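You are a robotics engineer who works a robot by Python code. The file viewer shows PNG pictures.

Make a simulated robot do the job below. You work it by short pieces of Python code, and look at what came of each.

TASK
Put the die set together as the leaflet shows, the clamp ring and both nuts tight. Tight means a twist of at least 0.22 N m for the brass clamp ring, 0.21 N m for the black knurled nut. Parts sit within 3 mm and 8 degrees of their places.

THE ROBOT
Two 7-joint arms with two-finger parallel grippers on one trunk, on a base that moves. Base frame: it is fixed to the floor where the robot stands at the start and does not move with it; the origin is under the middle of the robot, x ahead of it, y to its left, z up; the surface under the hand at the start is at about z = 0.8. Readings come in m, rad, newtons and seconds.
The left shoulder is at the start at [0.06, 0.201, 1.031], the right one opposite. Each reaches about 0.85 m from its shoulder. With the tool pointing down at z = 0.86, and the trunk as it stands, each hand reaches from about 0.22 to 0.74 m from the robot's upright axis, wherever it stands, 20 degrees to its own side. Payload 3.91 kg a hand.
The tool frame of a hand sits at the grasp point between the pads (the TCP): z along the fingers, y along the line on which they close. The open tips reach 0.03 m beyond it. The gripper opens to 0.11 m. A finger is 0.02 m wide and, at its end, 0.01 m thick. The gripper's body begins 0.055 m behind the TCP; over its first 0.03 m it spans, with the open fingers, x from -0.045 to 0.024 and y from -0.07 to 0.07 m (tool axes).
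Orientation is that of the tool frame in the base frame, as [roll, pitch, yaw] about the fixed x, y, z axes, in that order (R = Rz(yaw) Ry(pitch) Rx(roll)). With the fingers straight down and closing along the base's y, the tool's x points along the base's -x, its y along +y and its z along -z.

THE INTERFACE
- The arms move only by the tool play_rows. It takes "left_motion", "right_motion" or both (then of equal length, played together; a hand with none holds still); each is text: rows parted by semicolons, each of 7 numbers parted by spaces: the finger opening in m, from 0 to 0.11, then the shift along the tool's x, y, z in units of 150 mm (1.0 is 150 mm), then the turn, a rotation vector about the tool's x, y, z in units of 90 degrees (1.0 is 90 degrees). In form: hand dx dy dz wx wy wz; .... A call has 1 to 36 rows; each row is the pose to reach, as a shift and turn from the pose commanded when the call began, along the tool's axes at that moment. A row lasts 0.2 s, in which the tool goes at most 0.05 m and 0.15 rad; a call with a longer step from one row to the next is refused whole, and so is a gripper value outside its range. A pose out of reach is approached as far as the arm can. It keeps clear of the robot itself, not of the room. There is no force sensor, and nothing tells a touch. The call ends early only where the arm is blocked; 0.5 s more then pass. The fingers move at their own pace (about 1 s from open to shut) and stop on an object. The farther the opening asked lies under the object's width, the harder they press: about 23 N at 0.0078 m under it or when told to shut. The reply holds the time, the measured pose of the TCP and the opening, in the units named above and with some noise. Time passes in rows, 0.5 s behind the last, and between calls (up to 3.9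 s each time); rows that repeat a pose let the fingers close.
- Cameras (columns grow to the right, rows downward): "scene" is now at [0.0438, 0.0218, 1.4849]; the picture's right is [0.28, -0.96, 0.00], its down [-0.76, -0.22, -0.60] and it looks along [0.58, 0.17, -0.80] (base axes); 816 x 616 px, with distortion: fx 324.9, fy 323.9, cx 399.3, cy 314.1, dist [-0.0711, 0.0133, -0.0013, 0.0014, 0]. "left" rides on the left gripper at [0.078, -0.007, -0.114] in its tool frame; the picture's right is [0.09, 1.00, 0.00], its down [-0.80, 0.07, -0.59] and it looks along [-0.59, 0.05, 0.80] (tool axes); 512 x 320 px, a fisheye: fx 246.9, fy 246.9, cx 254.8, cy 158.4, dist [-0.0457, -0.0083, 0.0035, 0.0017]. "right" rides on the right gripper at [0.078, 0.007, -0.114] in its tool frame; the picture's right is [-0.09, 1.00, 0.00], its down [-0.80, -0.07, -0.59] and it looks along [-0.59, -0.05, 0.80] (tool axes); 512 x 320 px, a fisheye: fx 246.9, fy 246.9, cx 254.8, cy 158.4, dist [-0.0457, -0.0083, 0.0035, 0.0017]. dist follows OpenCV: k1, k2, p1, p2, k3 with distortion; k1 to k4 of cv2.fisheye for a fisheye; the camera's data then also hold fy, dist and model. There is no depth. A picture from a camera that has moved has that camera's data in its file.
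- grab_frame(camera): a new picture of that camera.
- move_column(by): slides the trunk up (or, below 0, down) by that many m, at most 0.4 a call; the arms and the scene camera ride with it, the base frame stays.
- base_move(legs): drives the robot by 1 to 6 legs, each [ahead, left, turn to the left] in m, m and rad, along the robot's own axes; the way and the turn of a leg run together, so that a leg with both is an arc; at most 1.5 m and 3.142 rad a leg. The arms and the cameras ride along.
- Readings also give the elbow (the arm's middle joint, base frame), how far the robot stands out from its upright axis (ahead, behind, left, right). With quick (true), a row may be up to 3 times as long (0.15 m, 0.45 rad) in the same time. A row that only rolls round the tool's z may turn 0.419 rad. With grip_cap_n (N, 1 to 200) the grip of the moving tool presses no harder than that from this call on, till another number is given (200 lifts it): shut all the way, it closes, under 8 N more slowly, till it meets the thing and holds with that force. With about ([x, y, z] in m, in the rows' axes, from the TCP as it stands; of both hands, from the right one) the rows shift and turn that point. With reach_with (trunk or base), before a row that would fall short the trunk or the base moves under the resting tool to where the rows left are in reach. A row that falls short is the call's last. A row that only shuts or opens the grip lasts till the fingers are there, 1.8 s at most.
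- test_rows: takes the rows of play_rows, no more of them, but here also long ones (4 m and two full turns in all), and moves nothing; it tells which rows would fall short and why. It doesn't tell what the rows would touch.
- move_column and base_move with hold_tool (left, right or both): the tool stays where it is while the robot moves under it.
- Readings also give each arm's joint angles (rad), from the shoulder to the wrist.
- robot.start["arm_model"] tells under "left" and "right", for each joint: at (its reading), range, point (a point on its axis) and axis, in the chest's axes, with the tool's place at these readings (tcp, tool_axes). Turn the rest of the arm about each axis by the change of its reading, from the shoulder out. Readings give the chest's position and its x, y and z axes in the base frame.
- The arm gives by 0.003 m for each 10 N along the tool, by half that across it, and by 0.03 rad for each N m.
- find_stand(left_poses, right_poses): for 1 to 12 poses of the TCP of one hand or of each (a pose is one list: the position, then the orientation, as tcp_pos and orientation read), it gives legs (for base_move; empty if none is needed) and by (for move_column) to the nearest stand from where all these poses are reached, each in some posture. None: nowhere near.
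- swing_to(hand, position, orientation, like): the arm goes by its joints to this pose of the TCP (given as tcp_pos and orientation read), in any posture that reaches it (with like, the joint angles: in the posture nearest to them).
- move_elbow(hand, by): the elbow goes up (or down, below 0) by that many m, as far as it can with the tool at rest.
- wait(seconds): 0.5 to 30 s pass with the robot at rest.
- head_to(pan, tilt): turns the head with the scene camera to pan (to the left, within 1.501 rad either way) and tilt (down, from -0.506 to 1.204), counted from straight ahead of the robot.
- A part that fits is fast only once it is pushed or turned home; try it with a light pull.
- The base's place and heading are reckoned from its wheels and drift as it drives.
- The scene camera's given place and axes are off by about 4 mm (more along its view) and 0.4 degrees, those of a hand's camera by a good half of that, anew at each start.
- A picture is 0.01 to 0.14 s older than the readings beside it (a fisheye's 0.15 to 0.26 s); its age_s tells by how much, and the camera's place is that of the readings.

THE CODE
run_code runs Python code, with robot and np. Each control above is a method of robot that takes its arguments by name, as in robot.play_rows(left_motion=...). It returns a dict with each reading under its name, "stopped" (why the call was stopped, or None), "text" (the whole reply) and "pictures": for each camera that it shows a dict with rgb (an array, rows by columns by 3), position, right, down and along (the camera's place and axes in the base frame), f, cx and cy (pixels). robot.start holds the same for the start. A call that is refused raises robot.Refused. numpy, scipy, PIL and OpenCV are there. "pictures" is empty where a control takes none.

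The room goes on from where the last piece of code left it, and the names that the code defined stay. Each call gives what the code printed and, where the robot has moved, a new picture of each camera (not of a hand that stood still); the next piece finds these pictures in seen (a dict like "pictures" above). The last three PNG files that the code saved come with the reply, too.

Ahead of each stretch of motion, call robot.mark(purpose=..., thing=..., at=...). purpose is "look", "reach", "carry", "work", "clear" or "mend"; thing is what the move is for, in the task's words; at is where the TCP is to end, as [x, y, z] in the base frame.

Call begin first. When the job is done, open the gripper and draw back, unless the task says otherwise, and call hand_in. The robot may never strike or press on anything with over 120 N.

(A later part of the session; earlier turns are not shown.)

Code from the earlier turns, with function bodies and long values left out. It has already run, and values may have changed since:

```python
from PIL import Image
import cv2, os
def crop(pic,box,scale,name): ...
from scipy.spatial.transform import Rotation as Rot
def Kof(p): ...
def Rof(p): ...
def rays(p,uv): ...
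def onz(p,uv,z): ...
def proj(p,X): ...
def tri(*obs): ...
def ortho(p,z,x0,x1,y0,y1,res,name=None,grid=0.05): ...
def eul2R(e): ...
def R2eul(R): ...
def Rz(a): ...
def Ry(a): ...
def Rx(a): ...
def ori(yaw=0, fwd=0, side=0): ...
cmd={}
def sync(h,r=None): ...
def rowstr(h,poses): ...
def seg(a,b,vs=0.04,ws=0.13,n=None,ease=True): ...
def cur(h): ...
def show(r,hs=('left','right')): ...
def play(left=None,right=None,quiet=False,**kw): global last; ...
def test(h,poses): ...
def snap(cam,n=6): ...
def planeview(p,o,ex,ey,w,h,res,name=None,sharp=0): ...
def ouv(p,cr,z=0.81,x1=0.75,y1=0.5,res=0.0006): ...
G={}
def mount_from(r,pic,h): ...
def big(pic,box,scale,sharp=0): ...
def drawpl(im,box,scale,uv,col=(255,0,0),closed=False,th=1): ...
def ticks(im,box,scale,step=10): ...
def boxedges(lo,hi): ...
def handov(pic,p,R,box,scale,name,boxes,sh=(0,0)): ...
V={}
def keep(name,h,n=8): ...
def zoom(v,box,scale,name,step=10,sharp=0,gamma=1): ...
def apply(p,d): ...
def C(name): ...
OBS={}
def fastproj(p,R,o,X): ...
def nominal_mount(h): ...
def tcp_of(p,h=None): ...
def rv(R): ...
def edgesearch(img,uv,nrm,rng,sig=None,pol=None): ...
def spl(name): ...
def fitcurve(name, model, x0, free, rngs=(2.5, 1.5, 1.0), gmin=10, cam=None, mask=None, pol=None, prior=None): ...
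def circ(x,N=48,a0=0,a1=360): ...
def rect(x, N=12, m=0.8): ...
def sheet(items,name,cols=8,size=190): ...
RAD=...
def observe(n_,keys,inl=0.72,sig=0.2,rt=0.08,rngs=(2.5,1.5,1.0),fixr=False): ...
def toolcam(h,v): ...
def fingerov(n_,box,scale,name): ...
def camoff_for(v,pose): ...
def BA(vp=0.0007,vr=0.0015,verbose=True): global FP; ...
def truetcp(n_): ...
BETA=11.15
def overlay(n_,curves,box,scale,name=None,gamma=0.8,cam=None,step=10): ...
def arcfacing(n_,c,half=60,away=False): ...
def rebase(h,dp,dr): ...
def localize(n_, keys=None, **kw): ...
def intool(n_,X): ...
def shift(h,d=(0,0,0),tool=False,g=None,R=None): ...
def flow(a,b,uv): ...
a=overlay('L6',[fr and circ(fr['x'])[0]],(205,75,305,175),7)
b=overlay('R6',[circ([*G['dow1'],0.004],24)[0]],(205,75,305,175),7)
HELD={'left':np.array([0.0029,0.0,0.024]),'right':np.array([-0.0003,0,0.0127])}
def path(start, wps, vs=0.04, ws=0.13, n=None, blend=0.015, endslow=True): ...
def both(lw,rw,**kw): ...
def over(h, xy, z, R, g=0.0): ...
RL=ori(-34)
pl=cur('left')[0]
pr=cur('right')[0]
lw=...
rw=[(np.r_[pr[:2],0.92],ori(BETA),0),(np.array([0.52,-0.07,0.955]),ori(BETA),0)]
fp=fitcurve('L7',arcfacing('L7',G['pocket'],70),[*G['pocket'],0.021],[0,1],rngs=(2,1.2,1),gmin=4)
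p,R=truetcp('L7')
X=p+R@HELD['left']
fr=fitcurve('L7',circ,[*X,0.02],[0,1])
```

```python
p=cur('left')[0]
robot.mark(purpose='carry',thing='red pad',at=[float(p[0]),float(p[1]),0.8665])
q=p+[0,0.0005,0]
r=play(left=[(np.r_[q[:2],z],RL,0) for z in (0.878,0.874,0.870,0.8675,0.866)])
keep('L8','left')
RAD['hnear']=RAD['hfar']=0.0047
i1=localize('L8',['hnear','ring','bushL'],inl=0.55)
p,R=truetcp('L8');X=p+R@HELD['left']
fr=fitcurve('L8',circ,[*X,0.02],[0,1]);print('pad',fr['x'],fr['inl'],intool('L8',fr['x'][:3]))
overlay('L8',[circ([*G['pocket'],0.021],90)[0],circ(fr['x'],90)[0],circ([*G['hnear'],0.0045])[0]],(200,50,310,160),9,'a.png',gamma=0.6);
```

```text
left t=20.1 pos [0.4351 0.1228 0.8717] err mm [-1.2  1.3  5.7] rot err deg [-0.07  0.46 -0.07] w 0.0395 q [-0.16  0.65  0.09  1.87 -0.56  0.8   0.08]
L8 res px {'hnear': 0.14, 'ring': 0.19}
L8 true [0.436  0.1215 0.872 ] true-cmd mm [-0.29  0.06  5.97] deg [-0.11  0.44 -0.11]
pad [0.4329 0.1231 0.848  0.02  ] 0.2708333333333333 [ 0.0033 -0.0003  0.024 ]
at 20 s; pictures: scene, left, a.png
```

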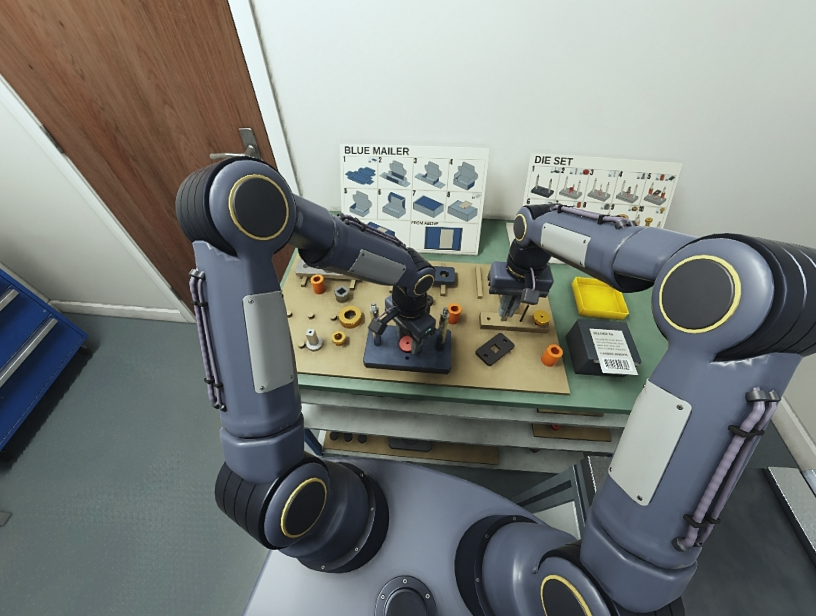

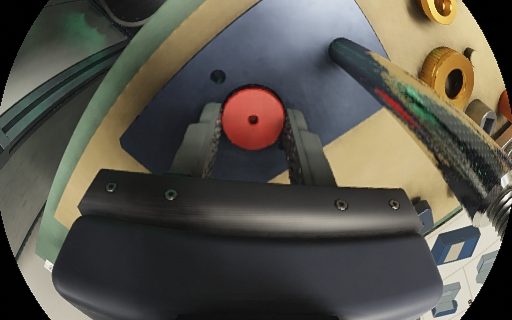

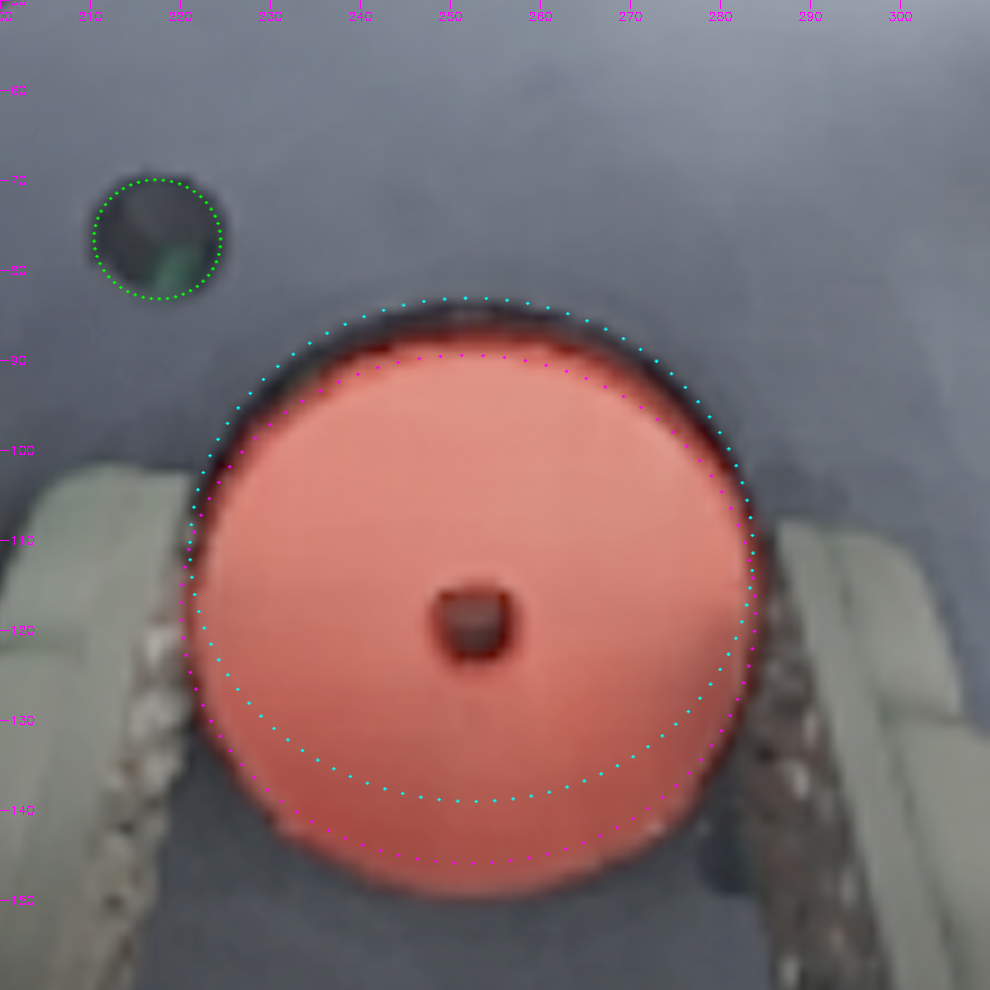

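```python
def tcirc(x,N=60):  # x,y,z,r,rx,ry (rotation vector, world)
    a=np.linspace(0,2*np.pi,N,endpoint=False);R=cv2.Rodrigues(np.array([x[4],x[5],0.]))[0]
    return x[:3]+x[3]*np.c_[np.cos(a),np.sin(a),0*a]@R.T,np.c_[-np.sin(a),np.cos(a),0*a]@R.T
p,R=truetcp('L8')
def padm(x):
    c=p+R@x[:3];w=R[:,1]*x[3];return tcirc(np.r_[c,0.02,w[0],w[1]])
for t0 in (-0.25,0.25):
    fr=fitcurve('L8',padm,[0.0029,0,0.024,t0],[0,1,2,3],prior=[0.002,0.001,0.002,0.2]);print(fr['x'],np.degrees(fr['x'][3]),fr['inl'])
    if t0<0: f1=fr
overlay('L8',[padm(f1['x'])[0],padm(fr['x'])[0]],(200,50,310,160),9,'a.png',gamma=0.6);
for n_ in ('L7','L8'):
    fh=fitcurve(n_,circ,[*G['hnear'],0.0047],[0,1,3]);print(n_,'hnear',fh['x'],fh['inl'])
    fp=fitcurve(n_,arcfacing(n_,G['pocket'],70),[*G['pocket'],0.021],[0,1,3],rngs=(2,1.2,1),gmin=4);print('pocket',fp['x'],fp['inl'])
```

```text
[ 0.0016  0.0002  0.0285 -0.5051] -28.93724210403967 0.5833333333333334
[ 0.0003  0.0004  0.0288 -0.2957] -16.941960054823017 0.65
L7 hnear [0.4003 0.1149 0.8362 0.0051] 0.7916666666666666
pocket [0.4334 0.1221 0.836  0.0206] 0.8666666666666667
L8 hnear [0.4007 0.116  0.8362 0.005 ] 0.8125
pocket [0.4343 0.1226 0.836  0.0212] 0.9666666666666667
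at 20 s; pictures: a.png
```

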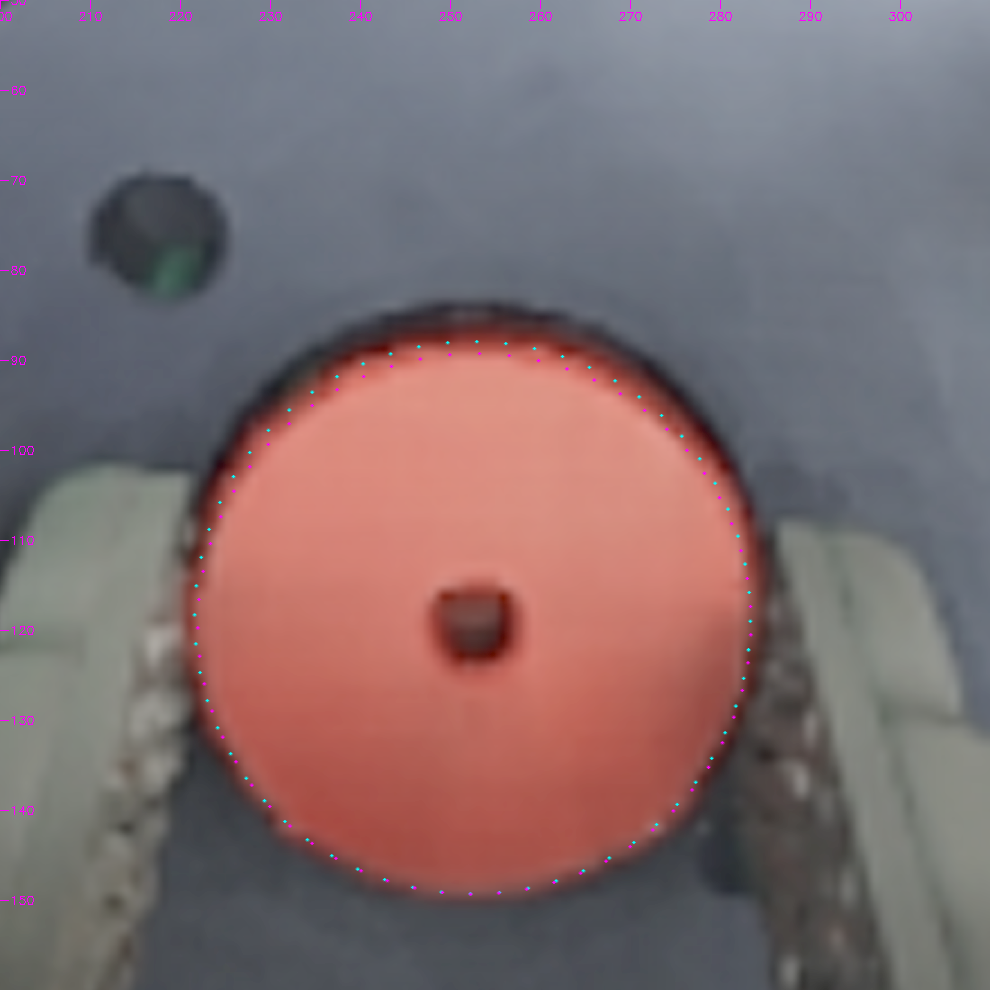

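```python
p=cur('left')[0];ux=RL[:,0]
robot.mark(purpose='mend',thing='red pad',at=[float(p[0]),float(p[1]),0.8665])
r=play(left=[(np.r_[(p+ux*dx)[:2],z],RL,0) for dx,z in ((0.0005,0.871),(0.0022,0.8715),(0.0028,0.870),(0.0026,0.868),(0.0018,0.866),(0.0012,0.8655))])
keep('L9','left');RAD['hnear']=RAD['hfar']=0.005
i1=localize('L9',['hnear','ring','bushL'],inl=0.55)
p,R=truetcp('L9')
fr=fitcurve('L9',padm,[0.0029,0,0.024,0],[0,1,2,3],prior=[0.002,0.001,0.002,0.2]);print(fr['x'],np.degrees(fr['x'][3]),fr['inl'])
overlay('L9',[circ([*G['pocket'],0.021],90)[0],circ([*G['pocket'][:2],0.8425,0.02],90)[0],circ([*G['hnear'],0.005])[0]],(200,50,310,160),9,'a.png',gamma=0.6);
```

```text
left t=21.3 pos [0.4356 0.1233 0.8706] err mm [0.3 1.2 5.1] rot err deg [ 0.04  0.11 -0.07] w 0.039 q [-0.17  0.65  0.09  1.88 -0.57  0.79  0.09]
L9 res px {'hnear': 0.05, 'ring': 0.2}
L9 true [0.4353 0.1219 0.8701] true-cmd mm [ 0.04 -0.23  4.59] deg [-0.02  0.12 -0.04]
[ 0.0007  0.0004  0.028  -0.2787] -15.968023682786047 0.7666666666666667
at 21 s; pictures: scene, a.png
```

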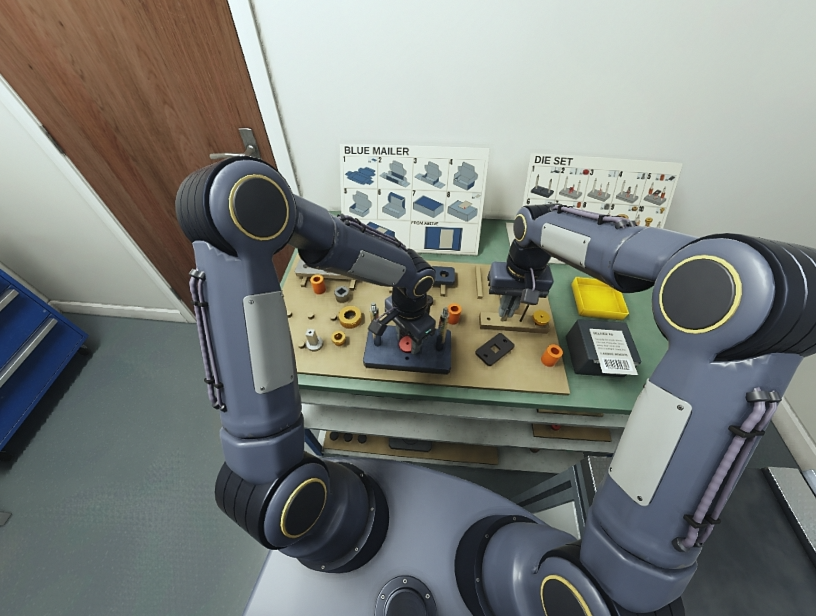

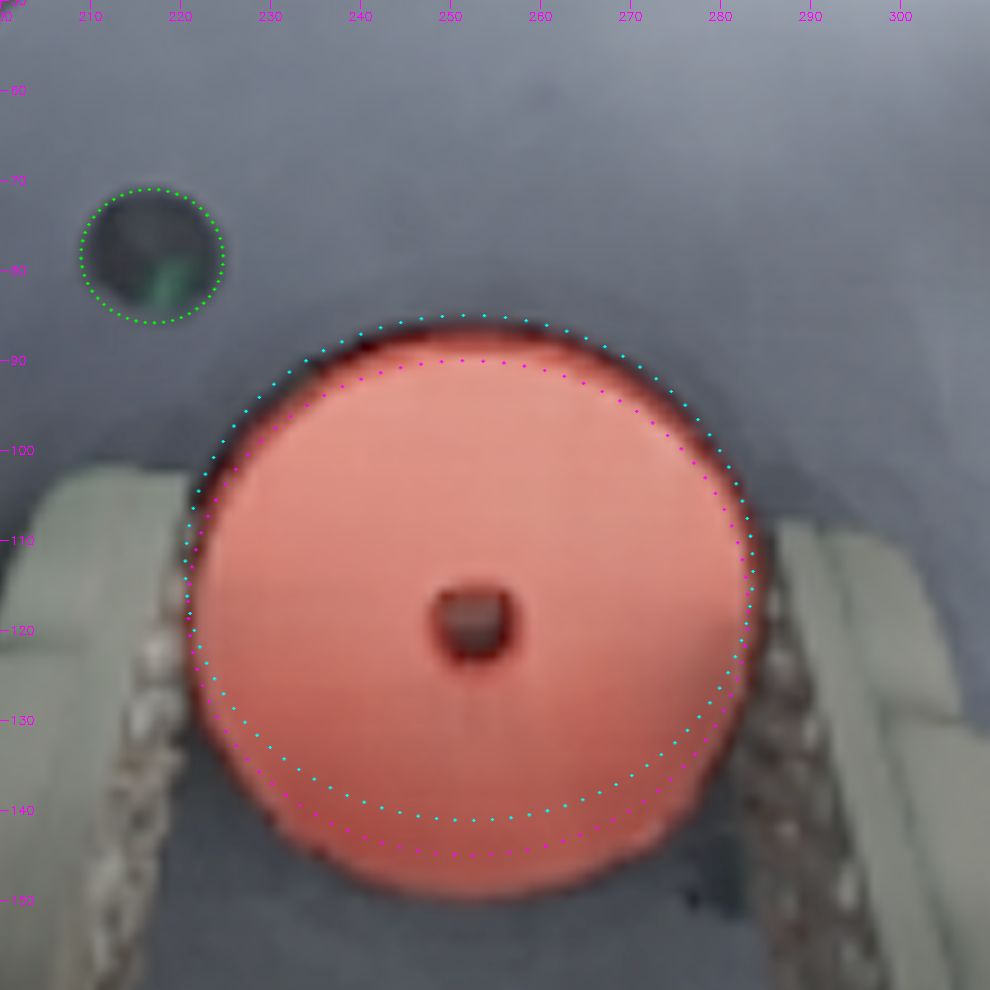

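```python
keep('R9','right');keep('S9','scene')
i2=localize('R9',['spA','spC','upunch','nutR','hnear','hfar'],inl=0.6)
a=overlay('R9',[circ([*G['pocket'],0.021],50)[0],circ([*G['pocket'][:2],0.8425,0.02],50)[0]],(415,10,475,80),12,gamma=0.6)
b=overlay('S9',[circ([*G['pocket'],0.021],50)[0],circ([*G['pocket'][:2],0.8425,0.02],50)[0]],(390,325,426,367),20,gamma=0.6)
Image.fromarray(np.hstack([a,b])).save('a.png')
tiles=[big(V[n_],(212,70,294,160),6) for n_ in ('L7','L8','L9')];Image.fromarray((255*(np.hstack(tiles)/255.)**0.6).astype(np.uint8)).save('b.png')
```

```text
R9 res px {'spA': 0.43, 'spC': 0.43, 'upunch': 0.15, 'nutR': 0.27, 'hnear': 0.06, 'hfar': 0.09}
R9 true [ 0.5197 -0.0721  0.9541] true-cmd mm [-0.29 -2.06 -0.94] deg [ 0.13 -0.02  0.22]
at 21 s; pictures: a.png, b.png
```

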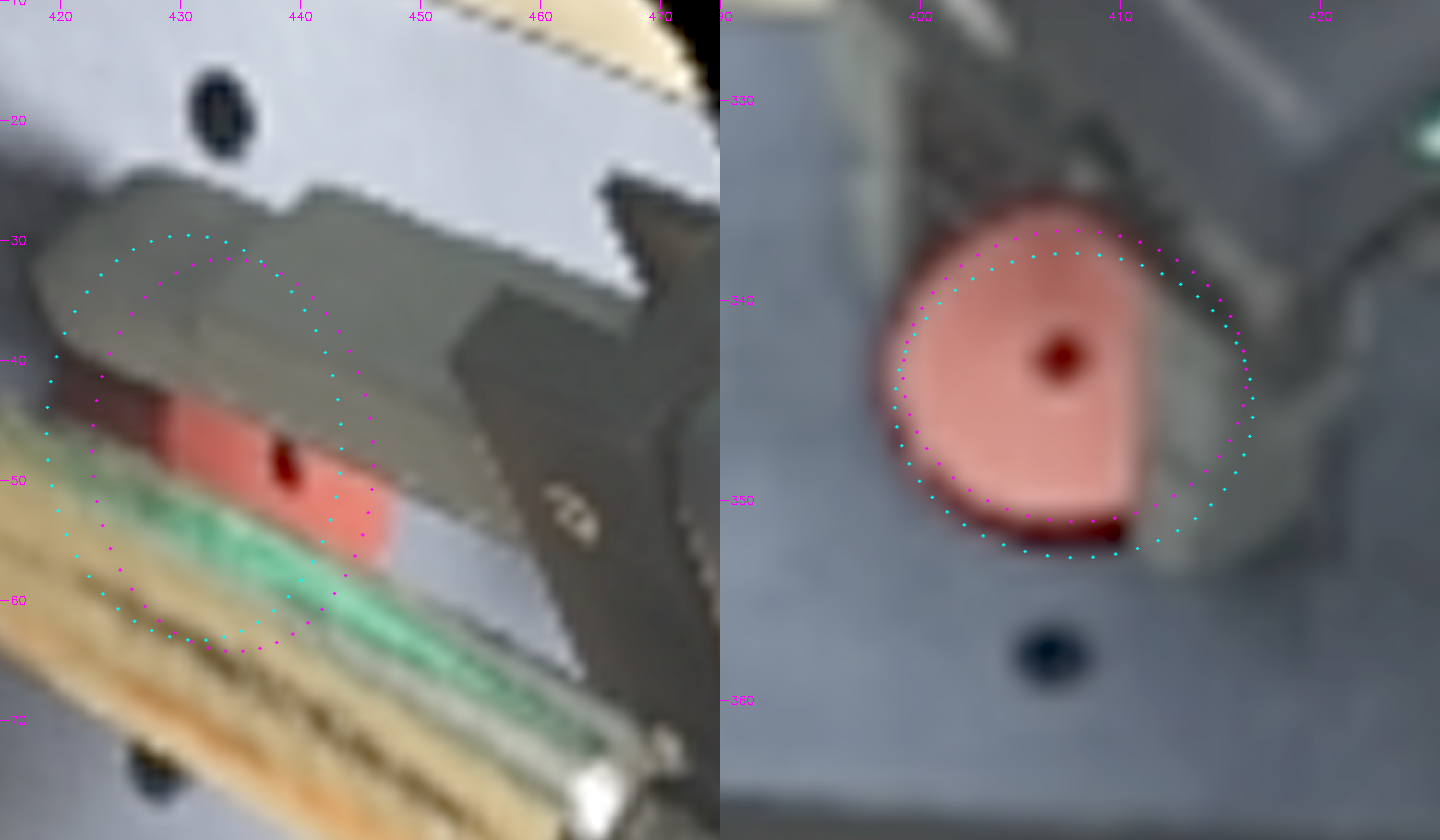

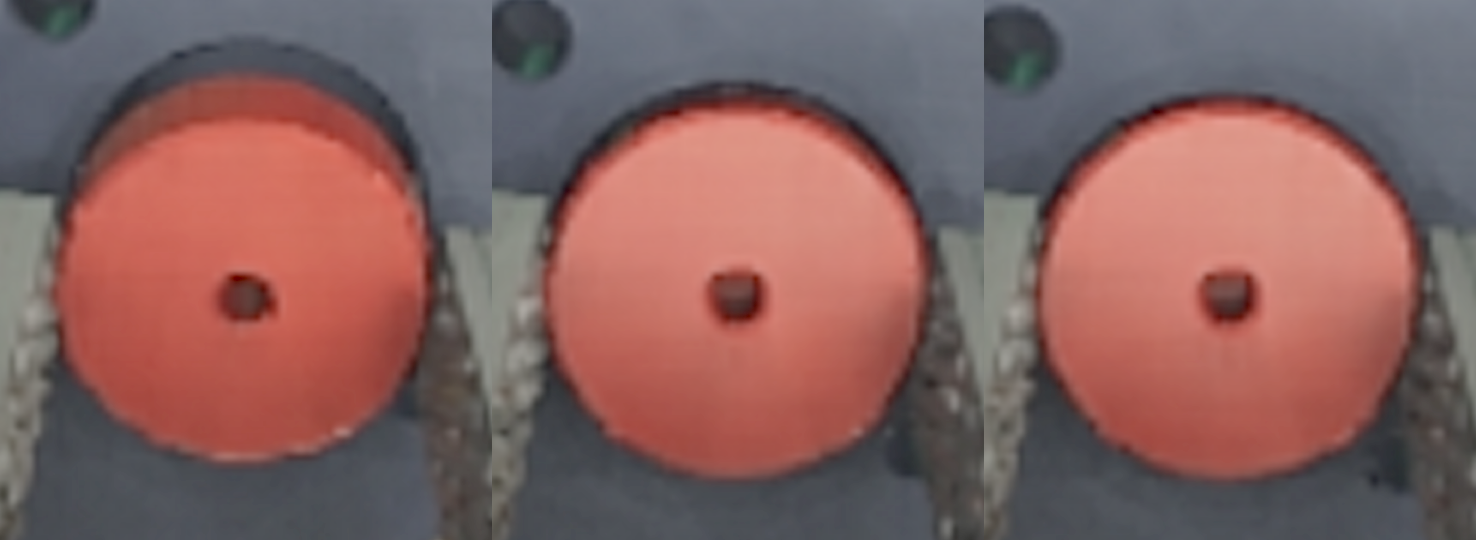

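```python
X,e=tri((C('L9'),(252.6,119.4)),(C('R9'),(438.8,48.8)),(C('S9'),(407.1,342.9)));print(X,e,(X-G['pocket'])@RL)
p=cur('left')[0]
r=play(left=[(np.r_[(p+ux*dx)[:2],z],RL,0) for dx,z in ((0.001,0.870),(0.0032,0.8705),(0.0036,0.869),(0.0036,0.8675),(0.003,0.8655))])
keep('L10','left')
i1=localize('L10',['hnear','ring','bushL'],inl=0.55)
p,R=truetcp('L10')
fr=fitcurve('L10',padm,[0.0029,0,0.024,0],[0,1,2,3],prior=[0.002,0.001,0.002,0.2]);print(fr['x'],np.degrees(fr['x'][3]),fr['inl'])
overlay('L10',[circ([*G['pocket'],0.021],90)[0],circ([*G['pocket'][:2],0.8425,0.02],90)[0],circ([*G['hnear'],0.005])[0]],(200,50,310,160),9,'a.png',gamma=0.6);
```

```text
[0.4323 0.124  0.8477] [0.3, 0.4, 0.3] [ 0.0021  0.0003 -0.0117]
left t=22.6 pos [0.4345 0.1238 0.8704] err mm [ 1.7 -0.   4.9] rot err deg [-0.08 -0.29 -0.07] w 0.039 q [-0.17  0.64  0.09  1.89 -0.58  0.78  0.09]
L10 res px {'hnear': 0.1, 'ring': 0.19}
L10 true [0.435  0.1219 0.8695] true-cmd mm [ 2.23 -1.95  4.04] deg [-0.11 -0.25 -0.12]
[ 0.0003  0.0004  0.0283 -0.2748] -15.744080473007688 0.7166666666666667
at 23 s; pictures: scene, a.png
```

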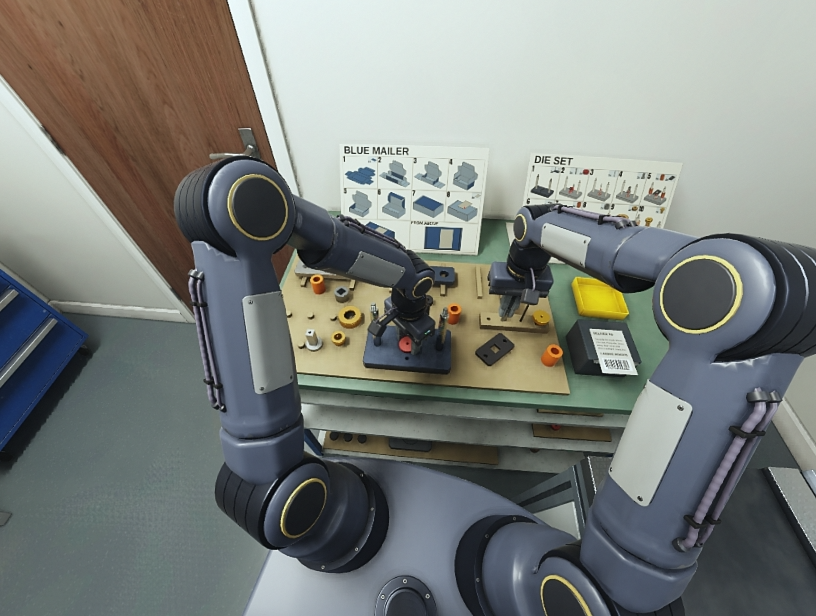

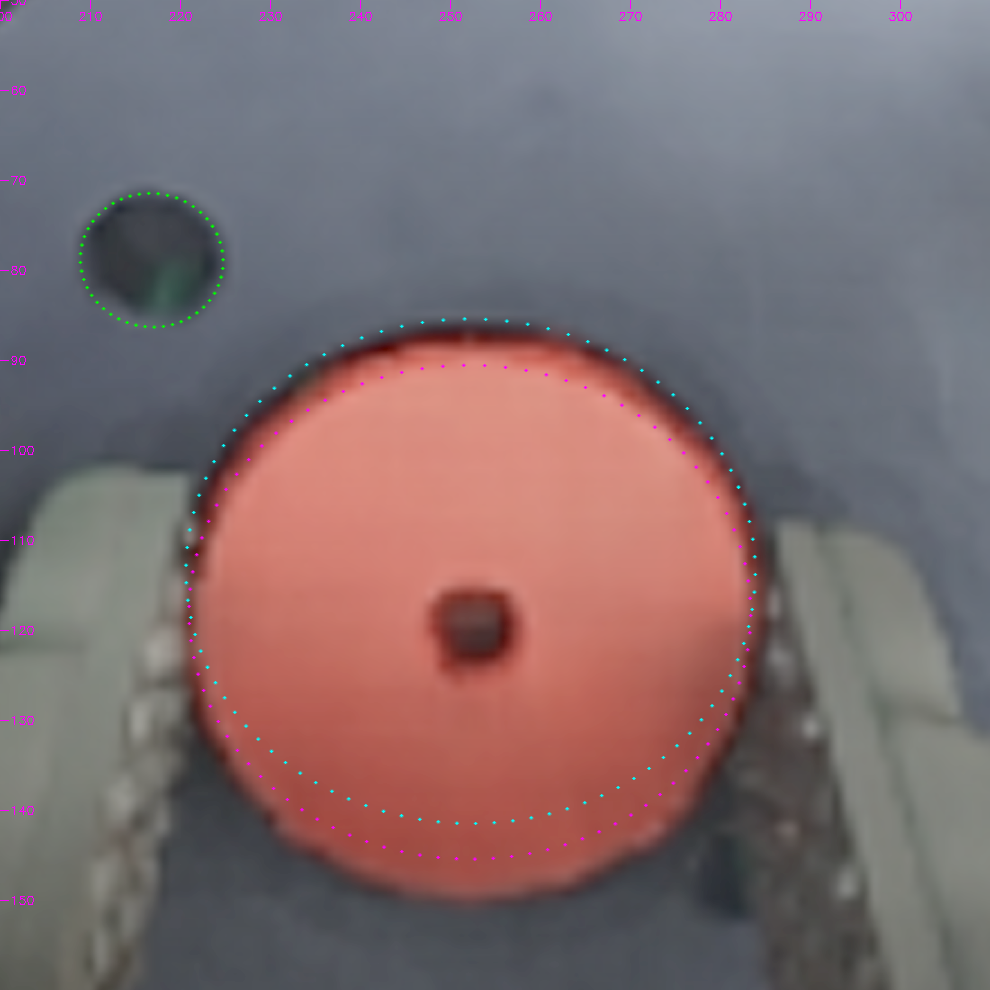

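```python
top=intool('L9',X); th=np.radians(8.6); b=top+0.0145*np.array([-np.sin(th),0,np.cos(th)]); print(top,b)
rows=[]
for al,yw,zb,dx in ((0.5,-35,0.8340,0.0),(3,-39,0.8358,0.0003),(5.5,-43,0.8362,0.0007),(6,-44,0.8350,0.0008),(7,-44,0.833,0.0006),(8,-44,0.831,0.0003),(8,-44,0.829,0.0)):
    Rr=ori(yw,-al); rows.append((np.r_[G['pocket'][:2],zb]+ori(yw)[:,0]*dx-Rr@b,Rr,0))
robot.mark(purpose='mend',thing='red pad',at=list(map(float,rows[-1][0])))
r=play(left=rows)
keep('L11','left');keep('R11','right');keep('S11','scene')
i1=localize('L11',['hnear','ring','bushL'],inl=0.55);localize('R11',['spA','spC','upunch','nutR','hnear','hfar'],inl=0.6)
a=overlay('L11',[circ([*G['pocket'],0.021],90)[0],circ([*G['pocket'][:2],0.8445,0.02],90)[0],circ([*G['hnear'],0.005])[0]],(200,60,305,165),8,gamma=0.6)
b_=overlay('R11',[circ([*G['pocket'],0.021],50)[0],circ([*G['pocket'][:2],0.8445,0.02],50)[0]],(415,10,475,80),12,gamma=0.6)
Image.fromarray(np.hstack([a,b_])).save('a.png')
```

```text
[0.0036 0.0001 0.0224] [0.0015 0.0001 0.0367]
left t=24.2 pos [0.438  0.1185 0.8685] err mm [-0.5  0.6  3.3] rot err deg [0.19 0.33 0.09] w 0.0388 q [-0.19  0.73  0.11  1.77 -0.58  0.98 -0.05]
L11 res px {'hnear': 0.09}
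L11 true [0.4386 0.1179 0.868 ] true-cmd mm [ 0.1  -0.03  2.82] deg [0.19 0.27 0.14]
R11 res px {'spA': 0.42, 'spC': 0.29, 'upunch': 0.16, 'nutR': 0.26, 'hnear': 0.07, 'hfar': 0.09}
R11 true [ 0.5198 -0.0721  0.9537] true-cmd mm [-0.16 -2.1  -1.27] deg [ 0.12 -0.01  0.21]
at 24 s; pictures: scene, left, a.png
```

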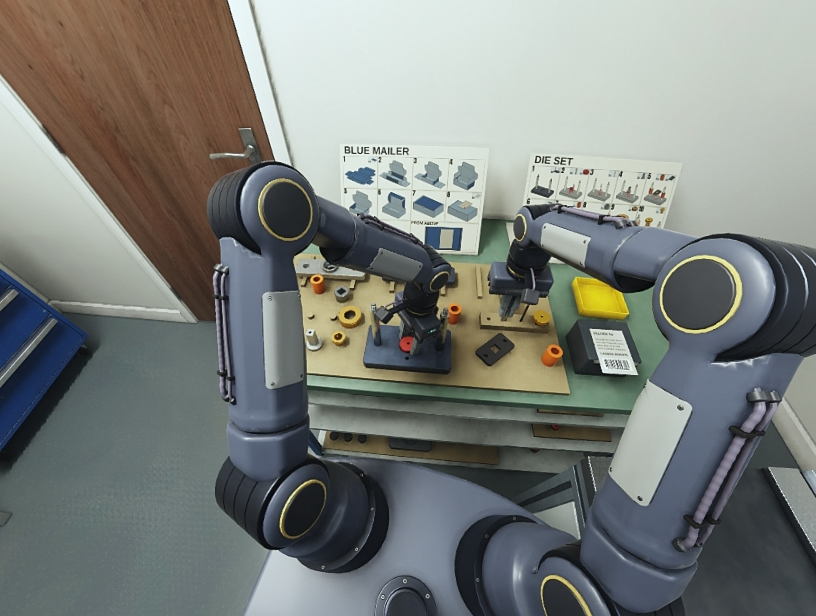

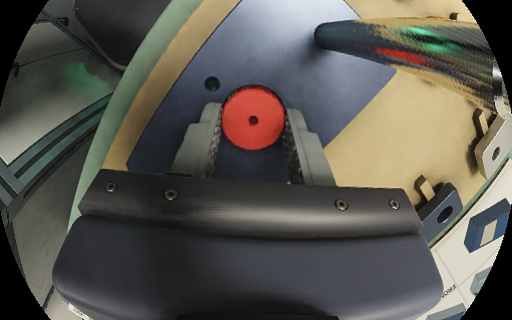

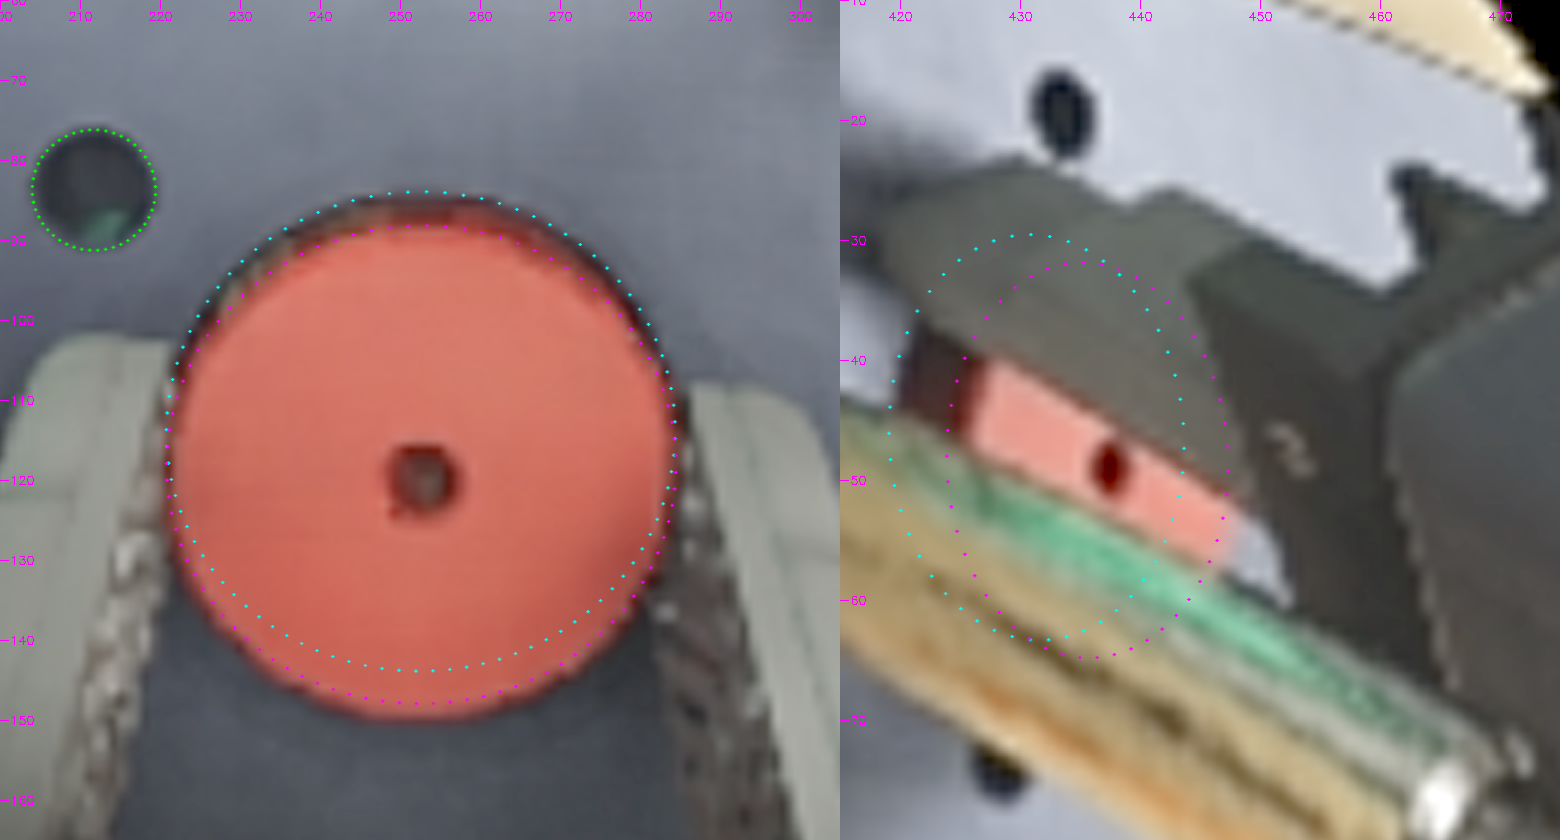

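```python
p,R,g=cur('left')
robot.mark(purpose='clear',thing='red pad',at=[0.425,0.14,0.965])
rows=[(p+[0,0,0.0015],R,0.052),(p+[0,0,0.002],R,0.052)]
rows+=path(rows[-1],[(p+[-0.003,0.003,0.05],ori(-40,-2),0.052),(np.array([0.432,0.125,0.965]),ori(-34),0.052)])
r=play(left=rows)
keep('L12','left');keep('R12','right');keep('S12','scene')
```

```text
left t=26.0 pos [0.4324 0.1247 0.967 ] err mm [ 0.4 -0.3  2. ] rot err deg [-0.11  0.   -0.18] w 0.052 q [-0.2   0.46  0.16  1.8  -0.46  1.06  0.01]
at 26 s; pictures: scene, left
```

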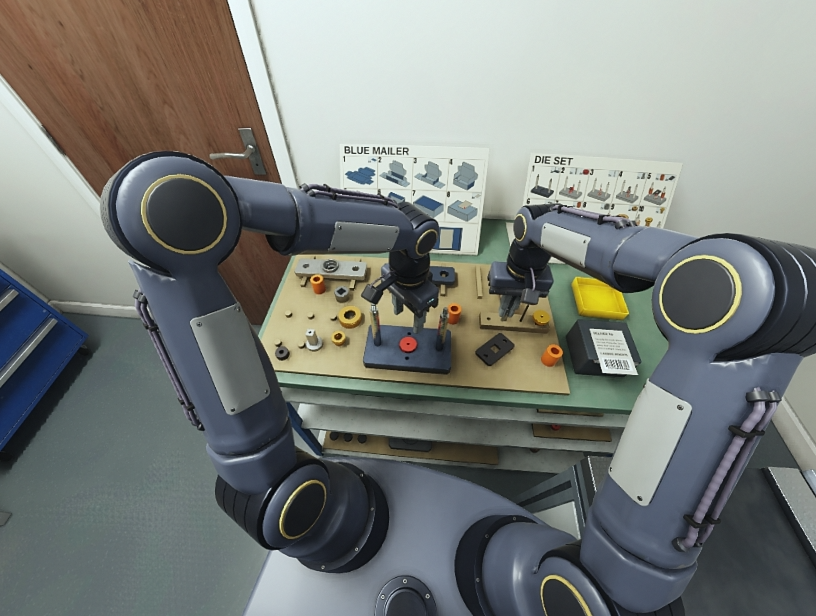

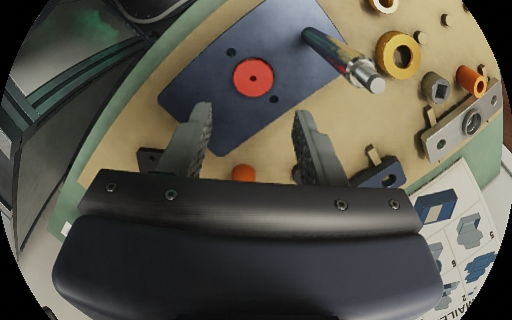

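```python
localize('L12',['hnear','hfar','ring','bushL','die','spD','silR'],inl=0.6);localize('R12',['spA','spC','upunch','nutR','hnear','hfar'],inl=0.6)
fa=fitcurve('L12',tcirc,[*G['pocket'][:2],0.8445,0.02,0,0],[0,1,4,5]);print(fa['x'],fa['inl'])
fb=fitcurve('R12',tcirc,[*G['pocket'][:2],0.8445,0.02,0,0],[0,1]);print(fb['x'],fb['inl'])
X,e=tri((C('L12'),proj(C('L12'),fa['x'][:3])),(C('R12'),proj(C('R12'),fb['x'][:3])));print('pad top',X,e)
BASE={}
for n_ in ('L2','R0','L12','L7','L8','R12'):
    fr=fitcurve(n_,lambda x:rect(x,30,0.85),[*G['pocket'][:2],0.836,0.056,0.099,np.radians(BETA)],[3,4],rngs=(4,2,1),gmin=12);print(n_,fr['x'],fr['inl']);BASE[n_]=fr
a=overlay('L12',[tcirc(fa['x'])[0],rect(BASE['L12']['x'],30,1)[0]],(150,0,400,160),6,'a.png',gamma=0.6)
b_=overlay('R12',[tcirc(fb['x'])[0],rect(BASE['R12']['x'],30,1)[0]],(340,0,500,120),8,'b.png',gamma=0.6)
```

```text
L12 res px {'hnear': 0.21, 'hfar': 0.15, 'ring': 0.12, 'die': 0.26, 'spD': 0.16, 'silR': 0.22}
L12 true [0.4325 0.1237 0.967 ] true-cmd mm [ 0.45 -1.25  1.97] deg [-0.12  0.02 -0.1 ]
R12 res px {'spA': 0.29, 'spC': 0.29, 'upunch': 0.17, 'nutR': 0.25, 'hnear': 0.01, 'hfar': 0.11}
R12 true [ 0.5198 -0.0723  0.9538] true-cmd mm [-0.15 -2.29 -1.25] deg [0.14 0.01 0.2 ]
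[0.4337 0.1225 0.8445 0.02   0.0387 0.0256] 0.7833333333333333
[0.4341 0.1219 0.8445 0.02   0.     0.    ] 0.6
pad top [0.434  0.1224 0.8439] [0.1, 0.1]
L2 [0.4339 0.1226 0.836  0.0548 0.0994 0.1946] 0.7416666666666667
R0 [0.4339 0.1226 0.836  0.0542 0.0991 0.1946] 0.6916666666666667
L12 [0.4339 0.1226 0.836  0.0551 0.0988 0.1946] 0.6
L7 [0.4339 0.1226 0.836  0.0555 0.0986 0.1946] 0.30833333333333335
L8 [0.4339 0.1226 0.836  0.0548 0.1002 0.1946] 0.49166666666666664
R12 [0.4339 0.1226 0.836  0.0551 0.0992 0.1946] 0.6666666666666666
at 26 s; pictures: a.png, b.png
```

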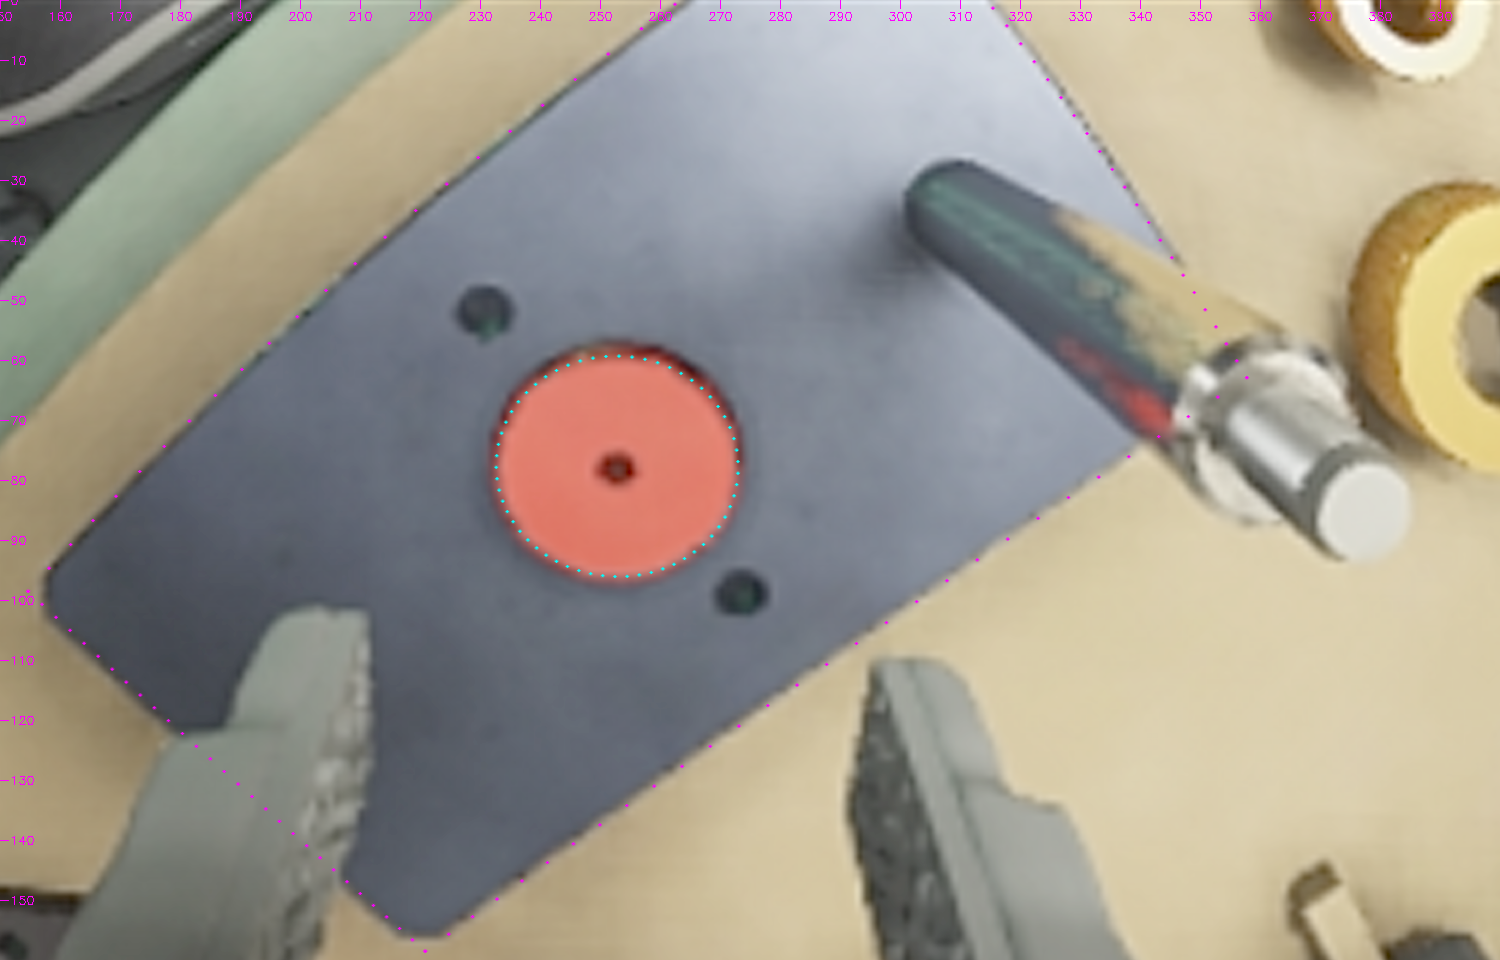

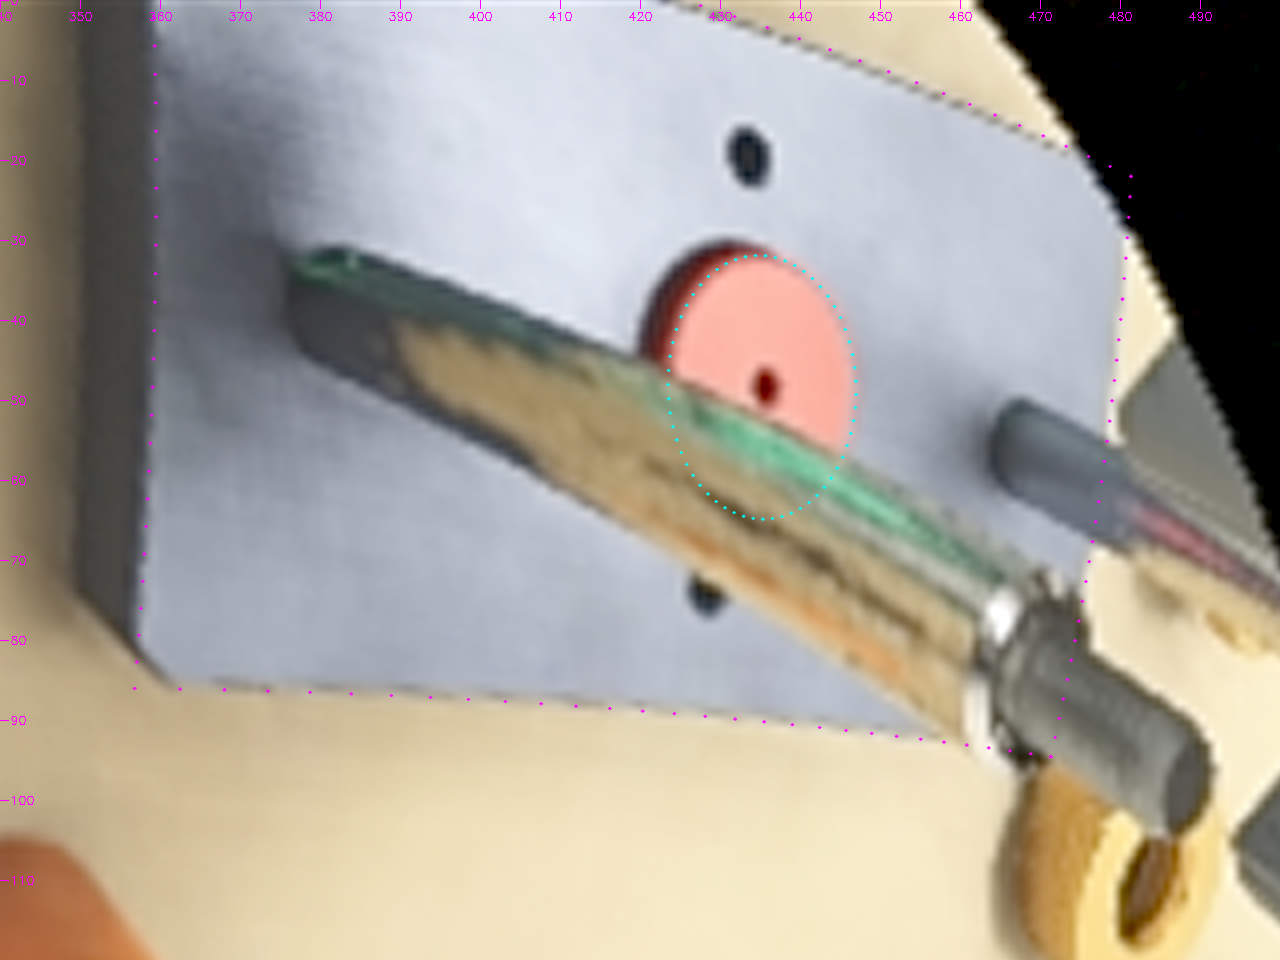

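```python
G['pad']=np.array([0.4339,0.1224,0.844]); 
for key in [k for k in OBS if k[1]=='pocket' and k[0] in ('L4','L5','L6')]: pass
rebase('right',(-0.1,-1.5,-1.0),(0.12,0.0,0.2))
RB=ori(BETA)
lw=[(np.array([0.415,0.135,1.03]),ori(-25),0.05),(np.array([0.39,0.235,1.035]),ori(-8),0.045),(np.array([0.385,0.295,0.99]),ori(2),0.04)]
rw=[(np.array([0.515,0.04,0.96]),RB,0),(np.array([0.50,0.105,0.955]),RB,0),over('right',G['hfar'],0.945,RB),over('right',G['hfar'],0.906,RB)]
test('left',lw);test('right',rw)
a=path(cur('left'),lw);b=[cur('right')]*2+path(cur('right'),rw)
print(len(a),len(b))
robot.mark(purpose='carry',thing='dowel pin',at=list(map(float,rw[-1][0])))
r=play(left=a,right=b)
keep('L13','left');keep('R13','right');
```

```text
every row is in reach
right hand would fall short: row 2, 3, 4 (row 2: the arm would meet the other arm; short by 0.022 m and 0.0 rad; no clear posture reaches the last pose from here; it does with the base 0.0 m ahead and 0.1 to the left; it does with the tool turned by [0.297, 0.436, 0.0] rad about the base axes; with reach_with the robot looks for a place from which the rows are in reach)
8 10
left t=28.5 pos [0.3856 0.2957 0.9917] err mm [0.6 0.7 1.7] rot err deg [-0.14 -0.18  0.21] w 0.0401 q [ 0.03  0.14 -0.07  1.92 -0.39  1.07  0.12]
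right t=28.5 pos [0.4664 0.1299 0.9055] err mm [-0.6  1.  -0.5] rot err deg [0.15 0.03 0.23] w 0.0068 q [-0.78  1.05 -0.15  1.25 -0.16  1.08  0.58]
at 29 s; pictures: scene, right, left
```

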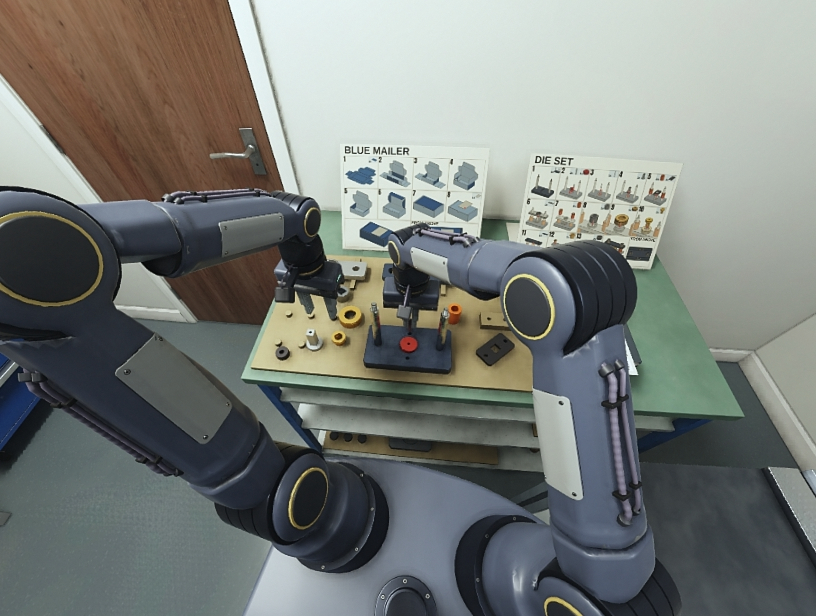

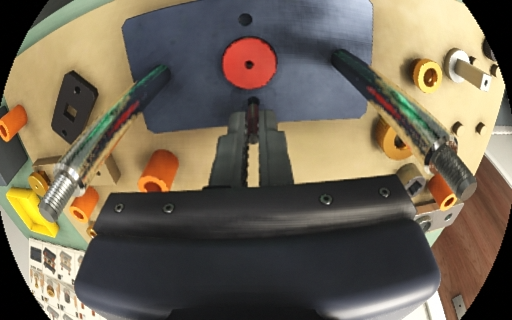

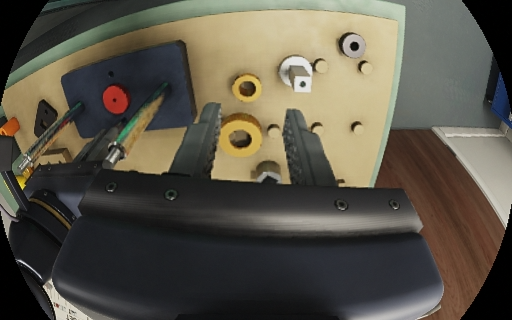

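```python
RAD['pad']=0.02
localize('R13',['hnear','pad','bushL'],inl=0.6);localize('L13',['hnear','pad','bushL','nutL','ring'],inl=0.6)
def cyl(p,R,c,r,z0,z1,N=24):
    return np.r_[circ([c[0],c[1],z0,r],N)[0],circ([c[0],c[1],z1,r],N)[0]]@R.T+p
p,R=truetcp('R13')
cv_=[circ([*G['hfar'],0.005],24)[0],cyl(p,R,HELD['right'],0.004,0.0127,0.0587)]
a=overlay('R13',cv_,(230,85,280,150),14,gamma=0.5,step=5);b_=overlay('L13',cv_,(85,100,135,165),14,gamma=0.5,step=5)
Image.fromarray(np.hstack([a,b_])).save('a.png')
a=overlay('R13',[],(230,85,280,150),14,gamma=0.5,step=5);b_=overlay('L13',[],(85,100,135,165),14,gamma=0.5,step=5)
Image.fromarray(np.hstack([a,b_])).save('b.png')
```

```text
R13 res px {'hnear': 0.02, 'bushL': 0.11}
R13 true [0.4666 0.1289 0.9055] true-cmd mm [-0.35 -0.03 -0.49] deg [0.19 0.04 0.2 ]
L13 res px {'pad': 0.19, 'bushL': 0.29, 'nutL': 0.13, 'ring': 0.15}
L13 true [0.3853 0.2961 0.991 ] true-cmd mm [0.31 1.08 0.95] deg [-0.15 -0.17  0.11]
at 29 s; pictures: a.png, b.png
```

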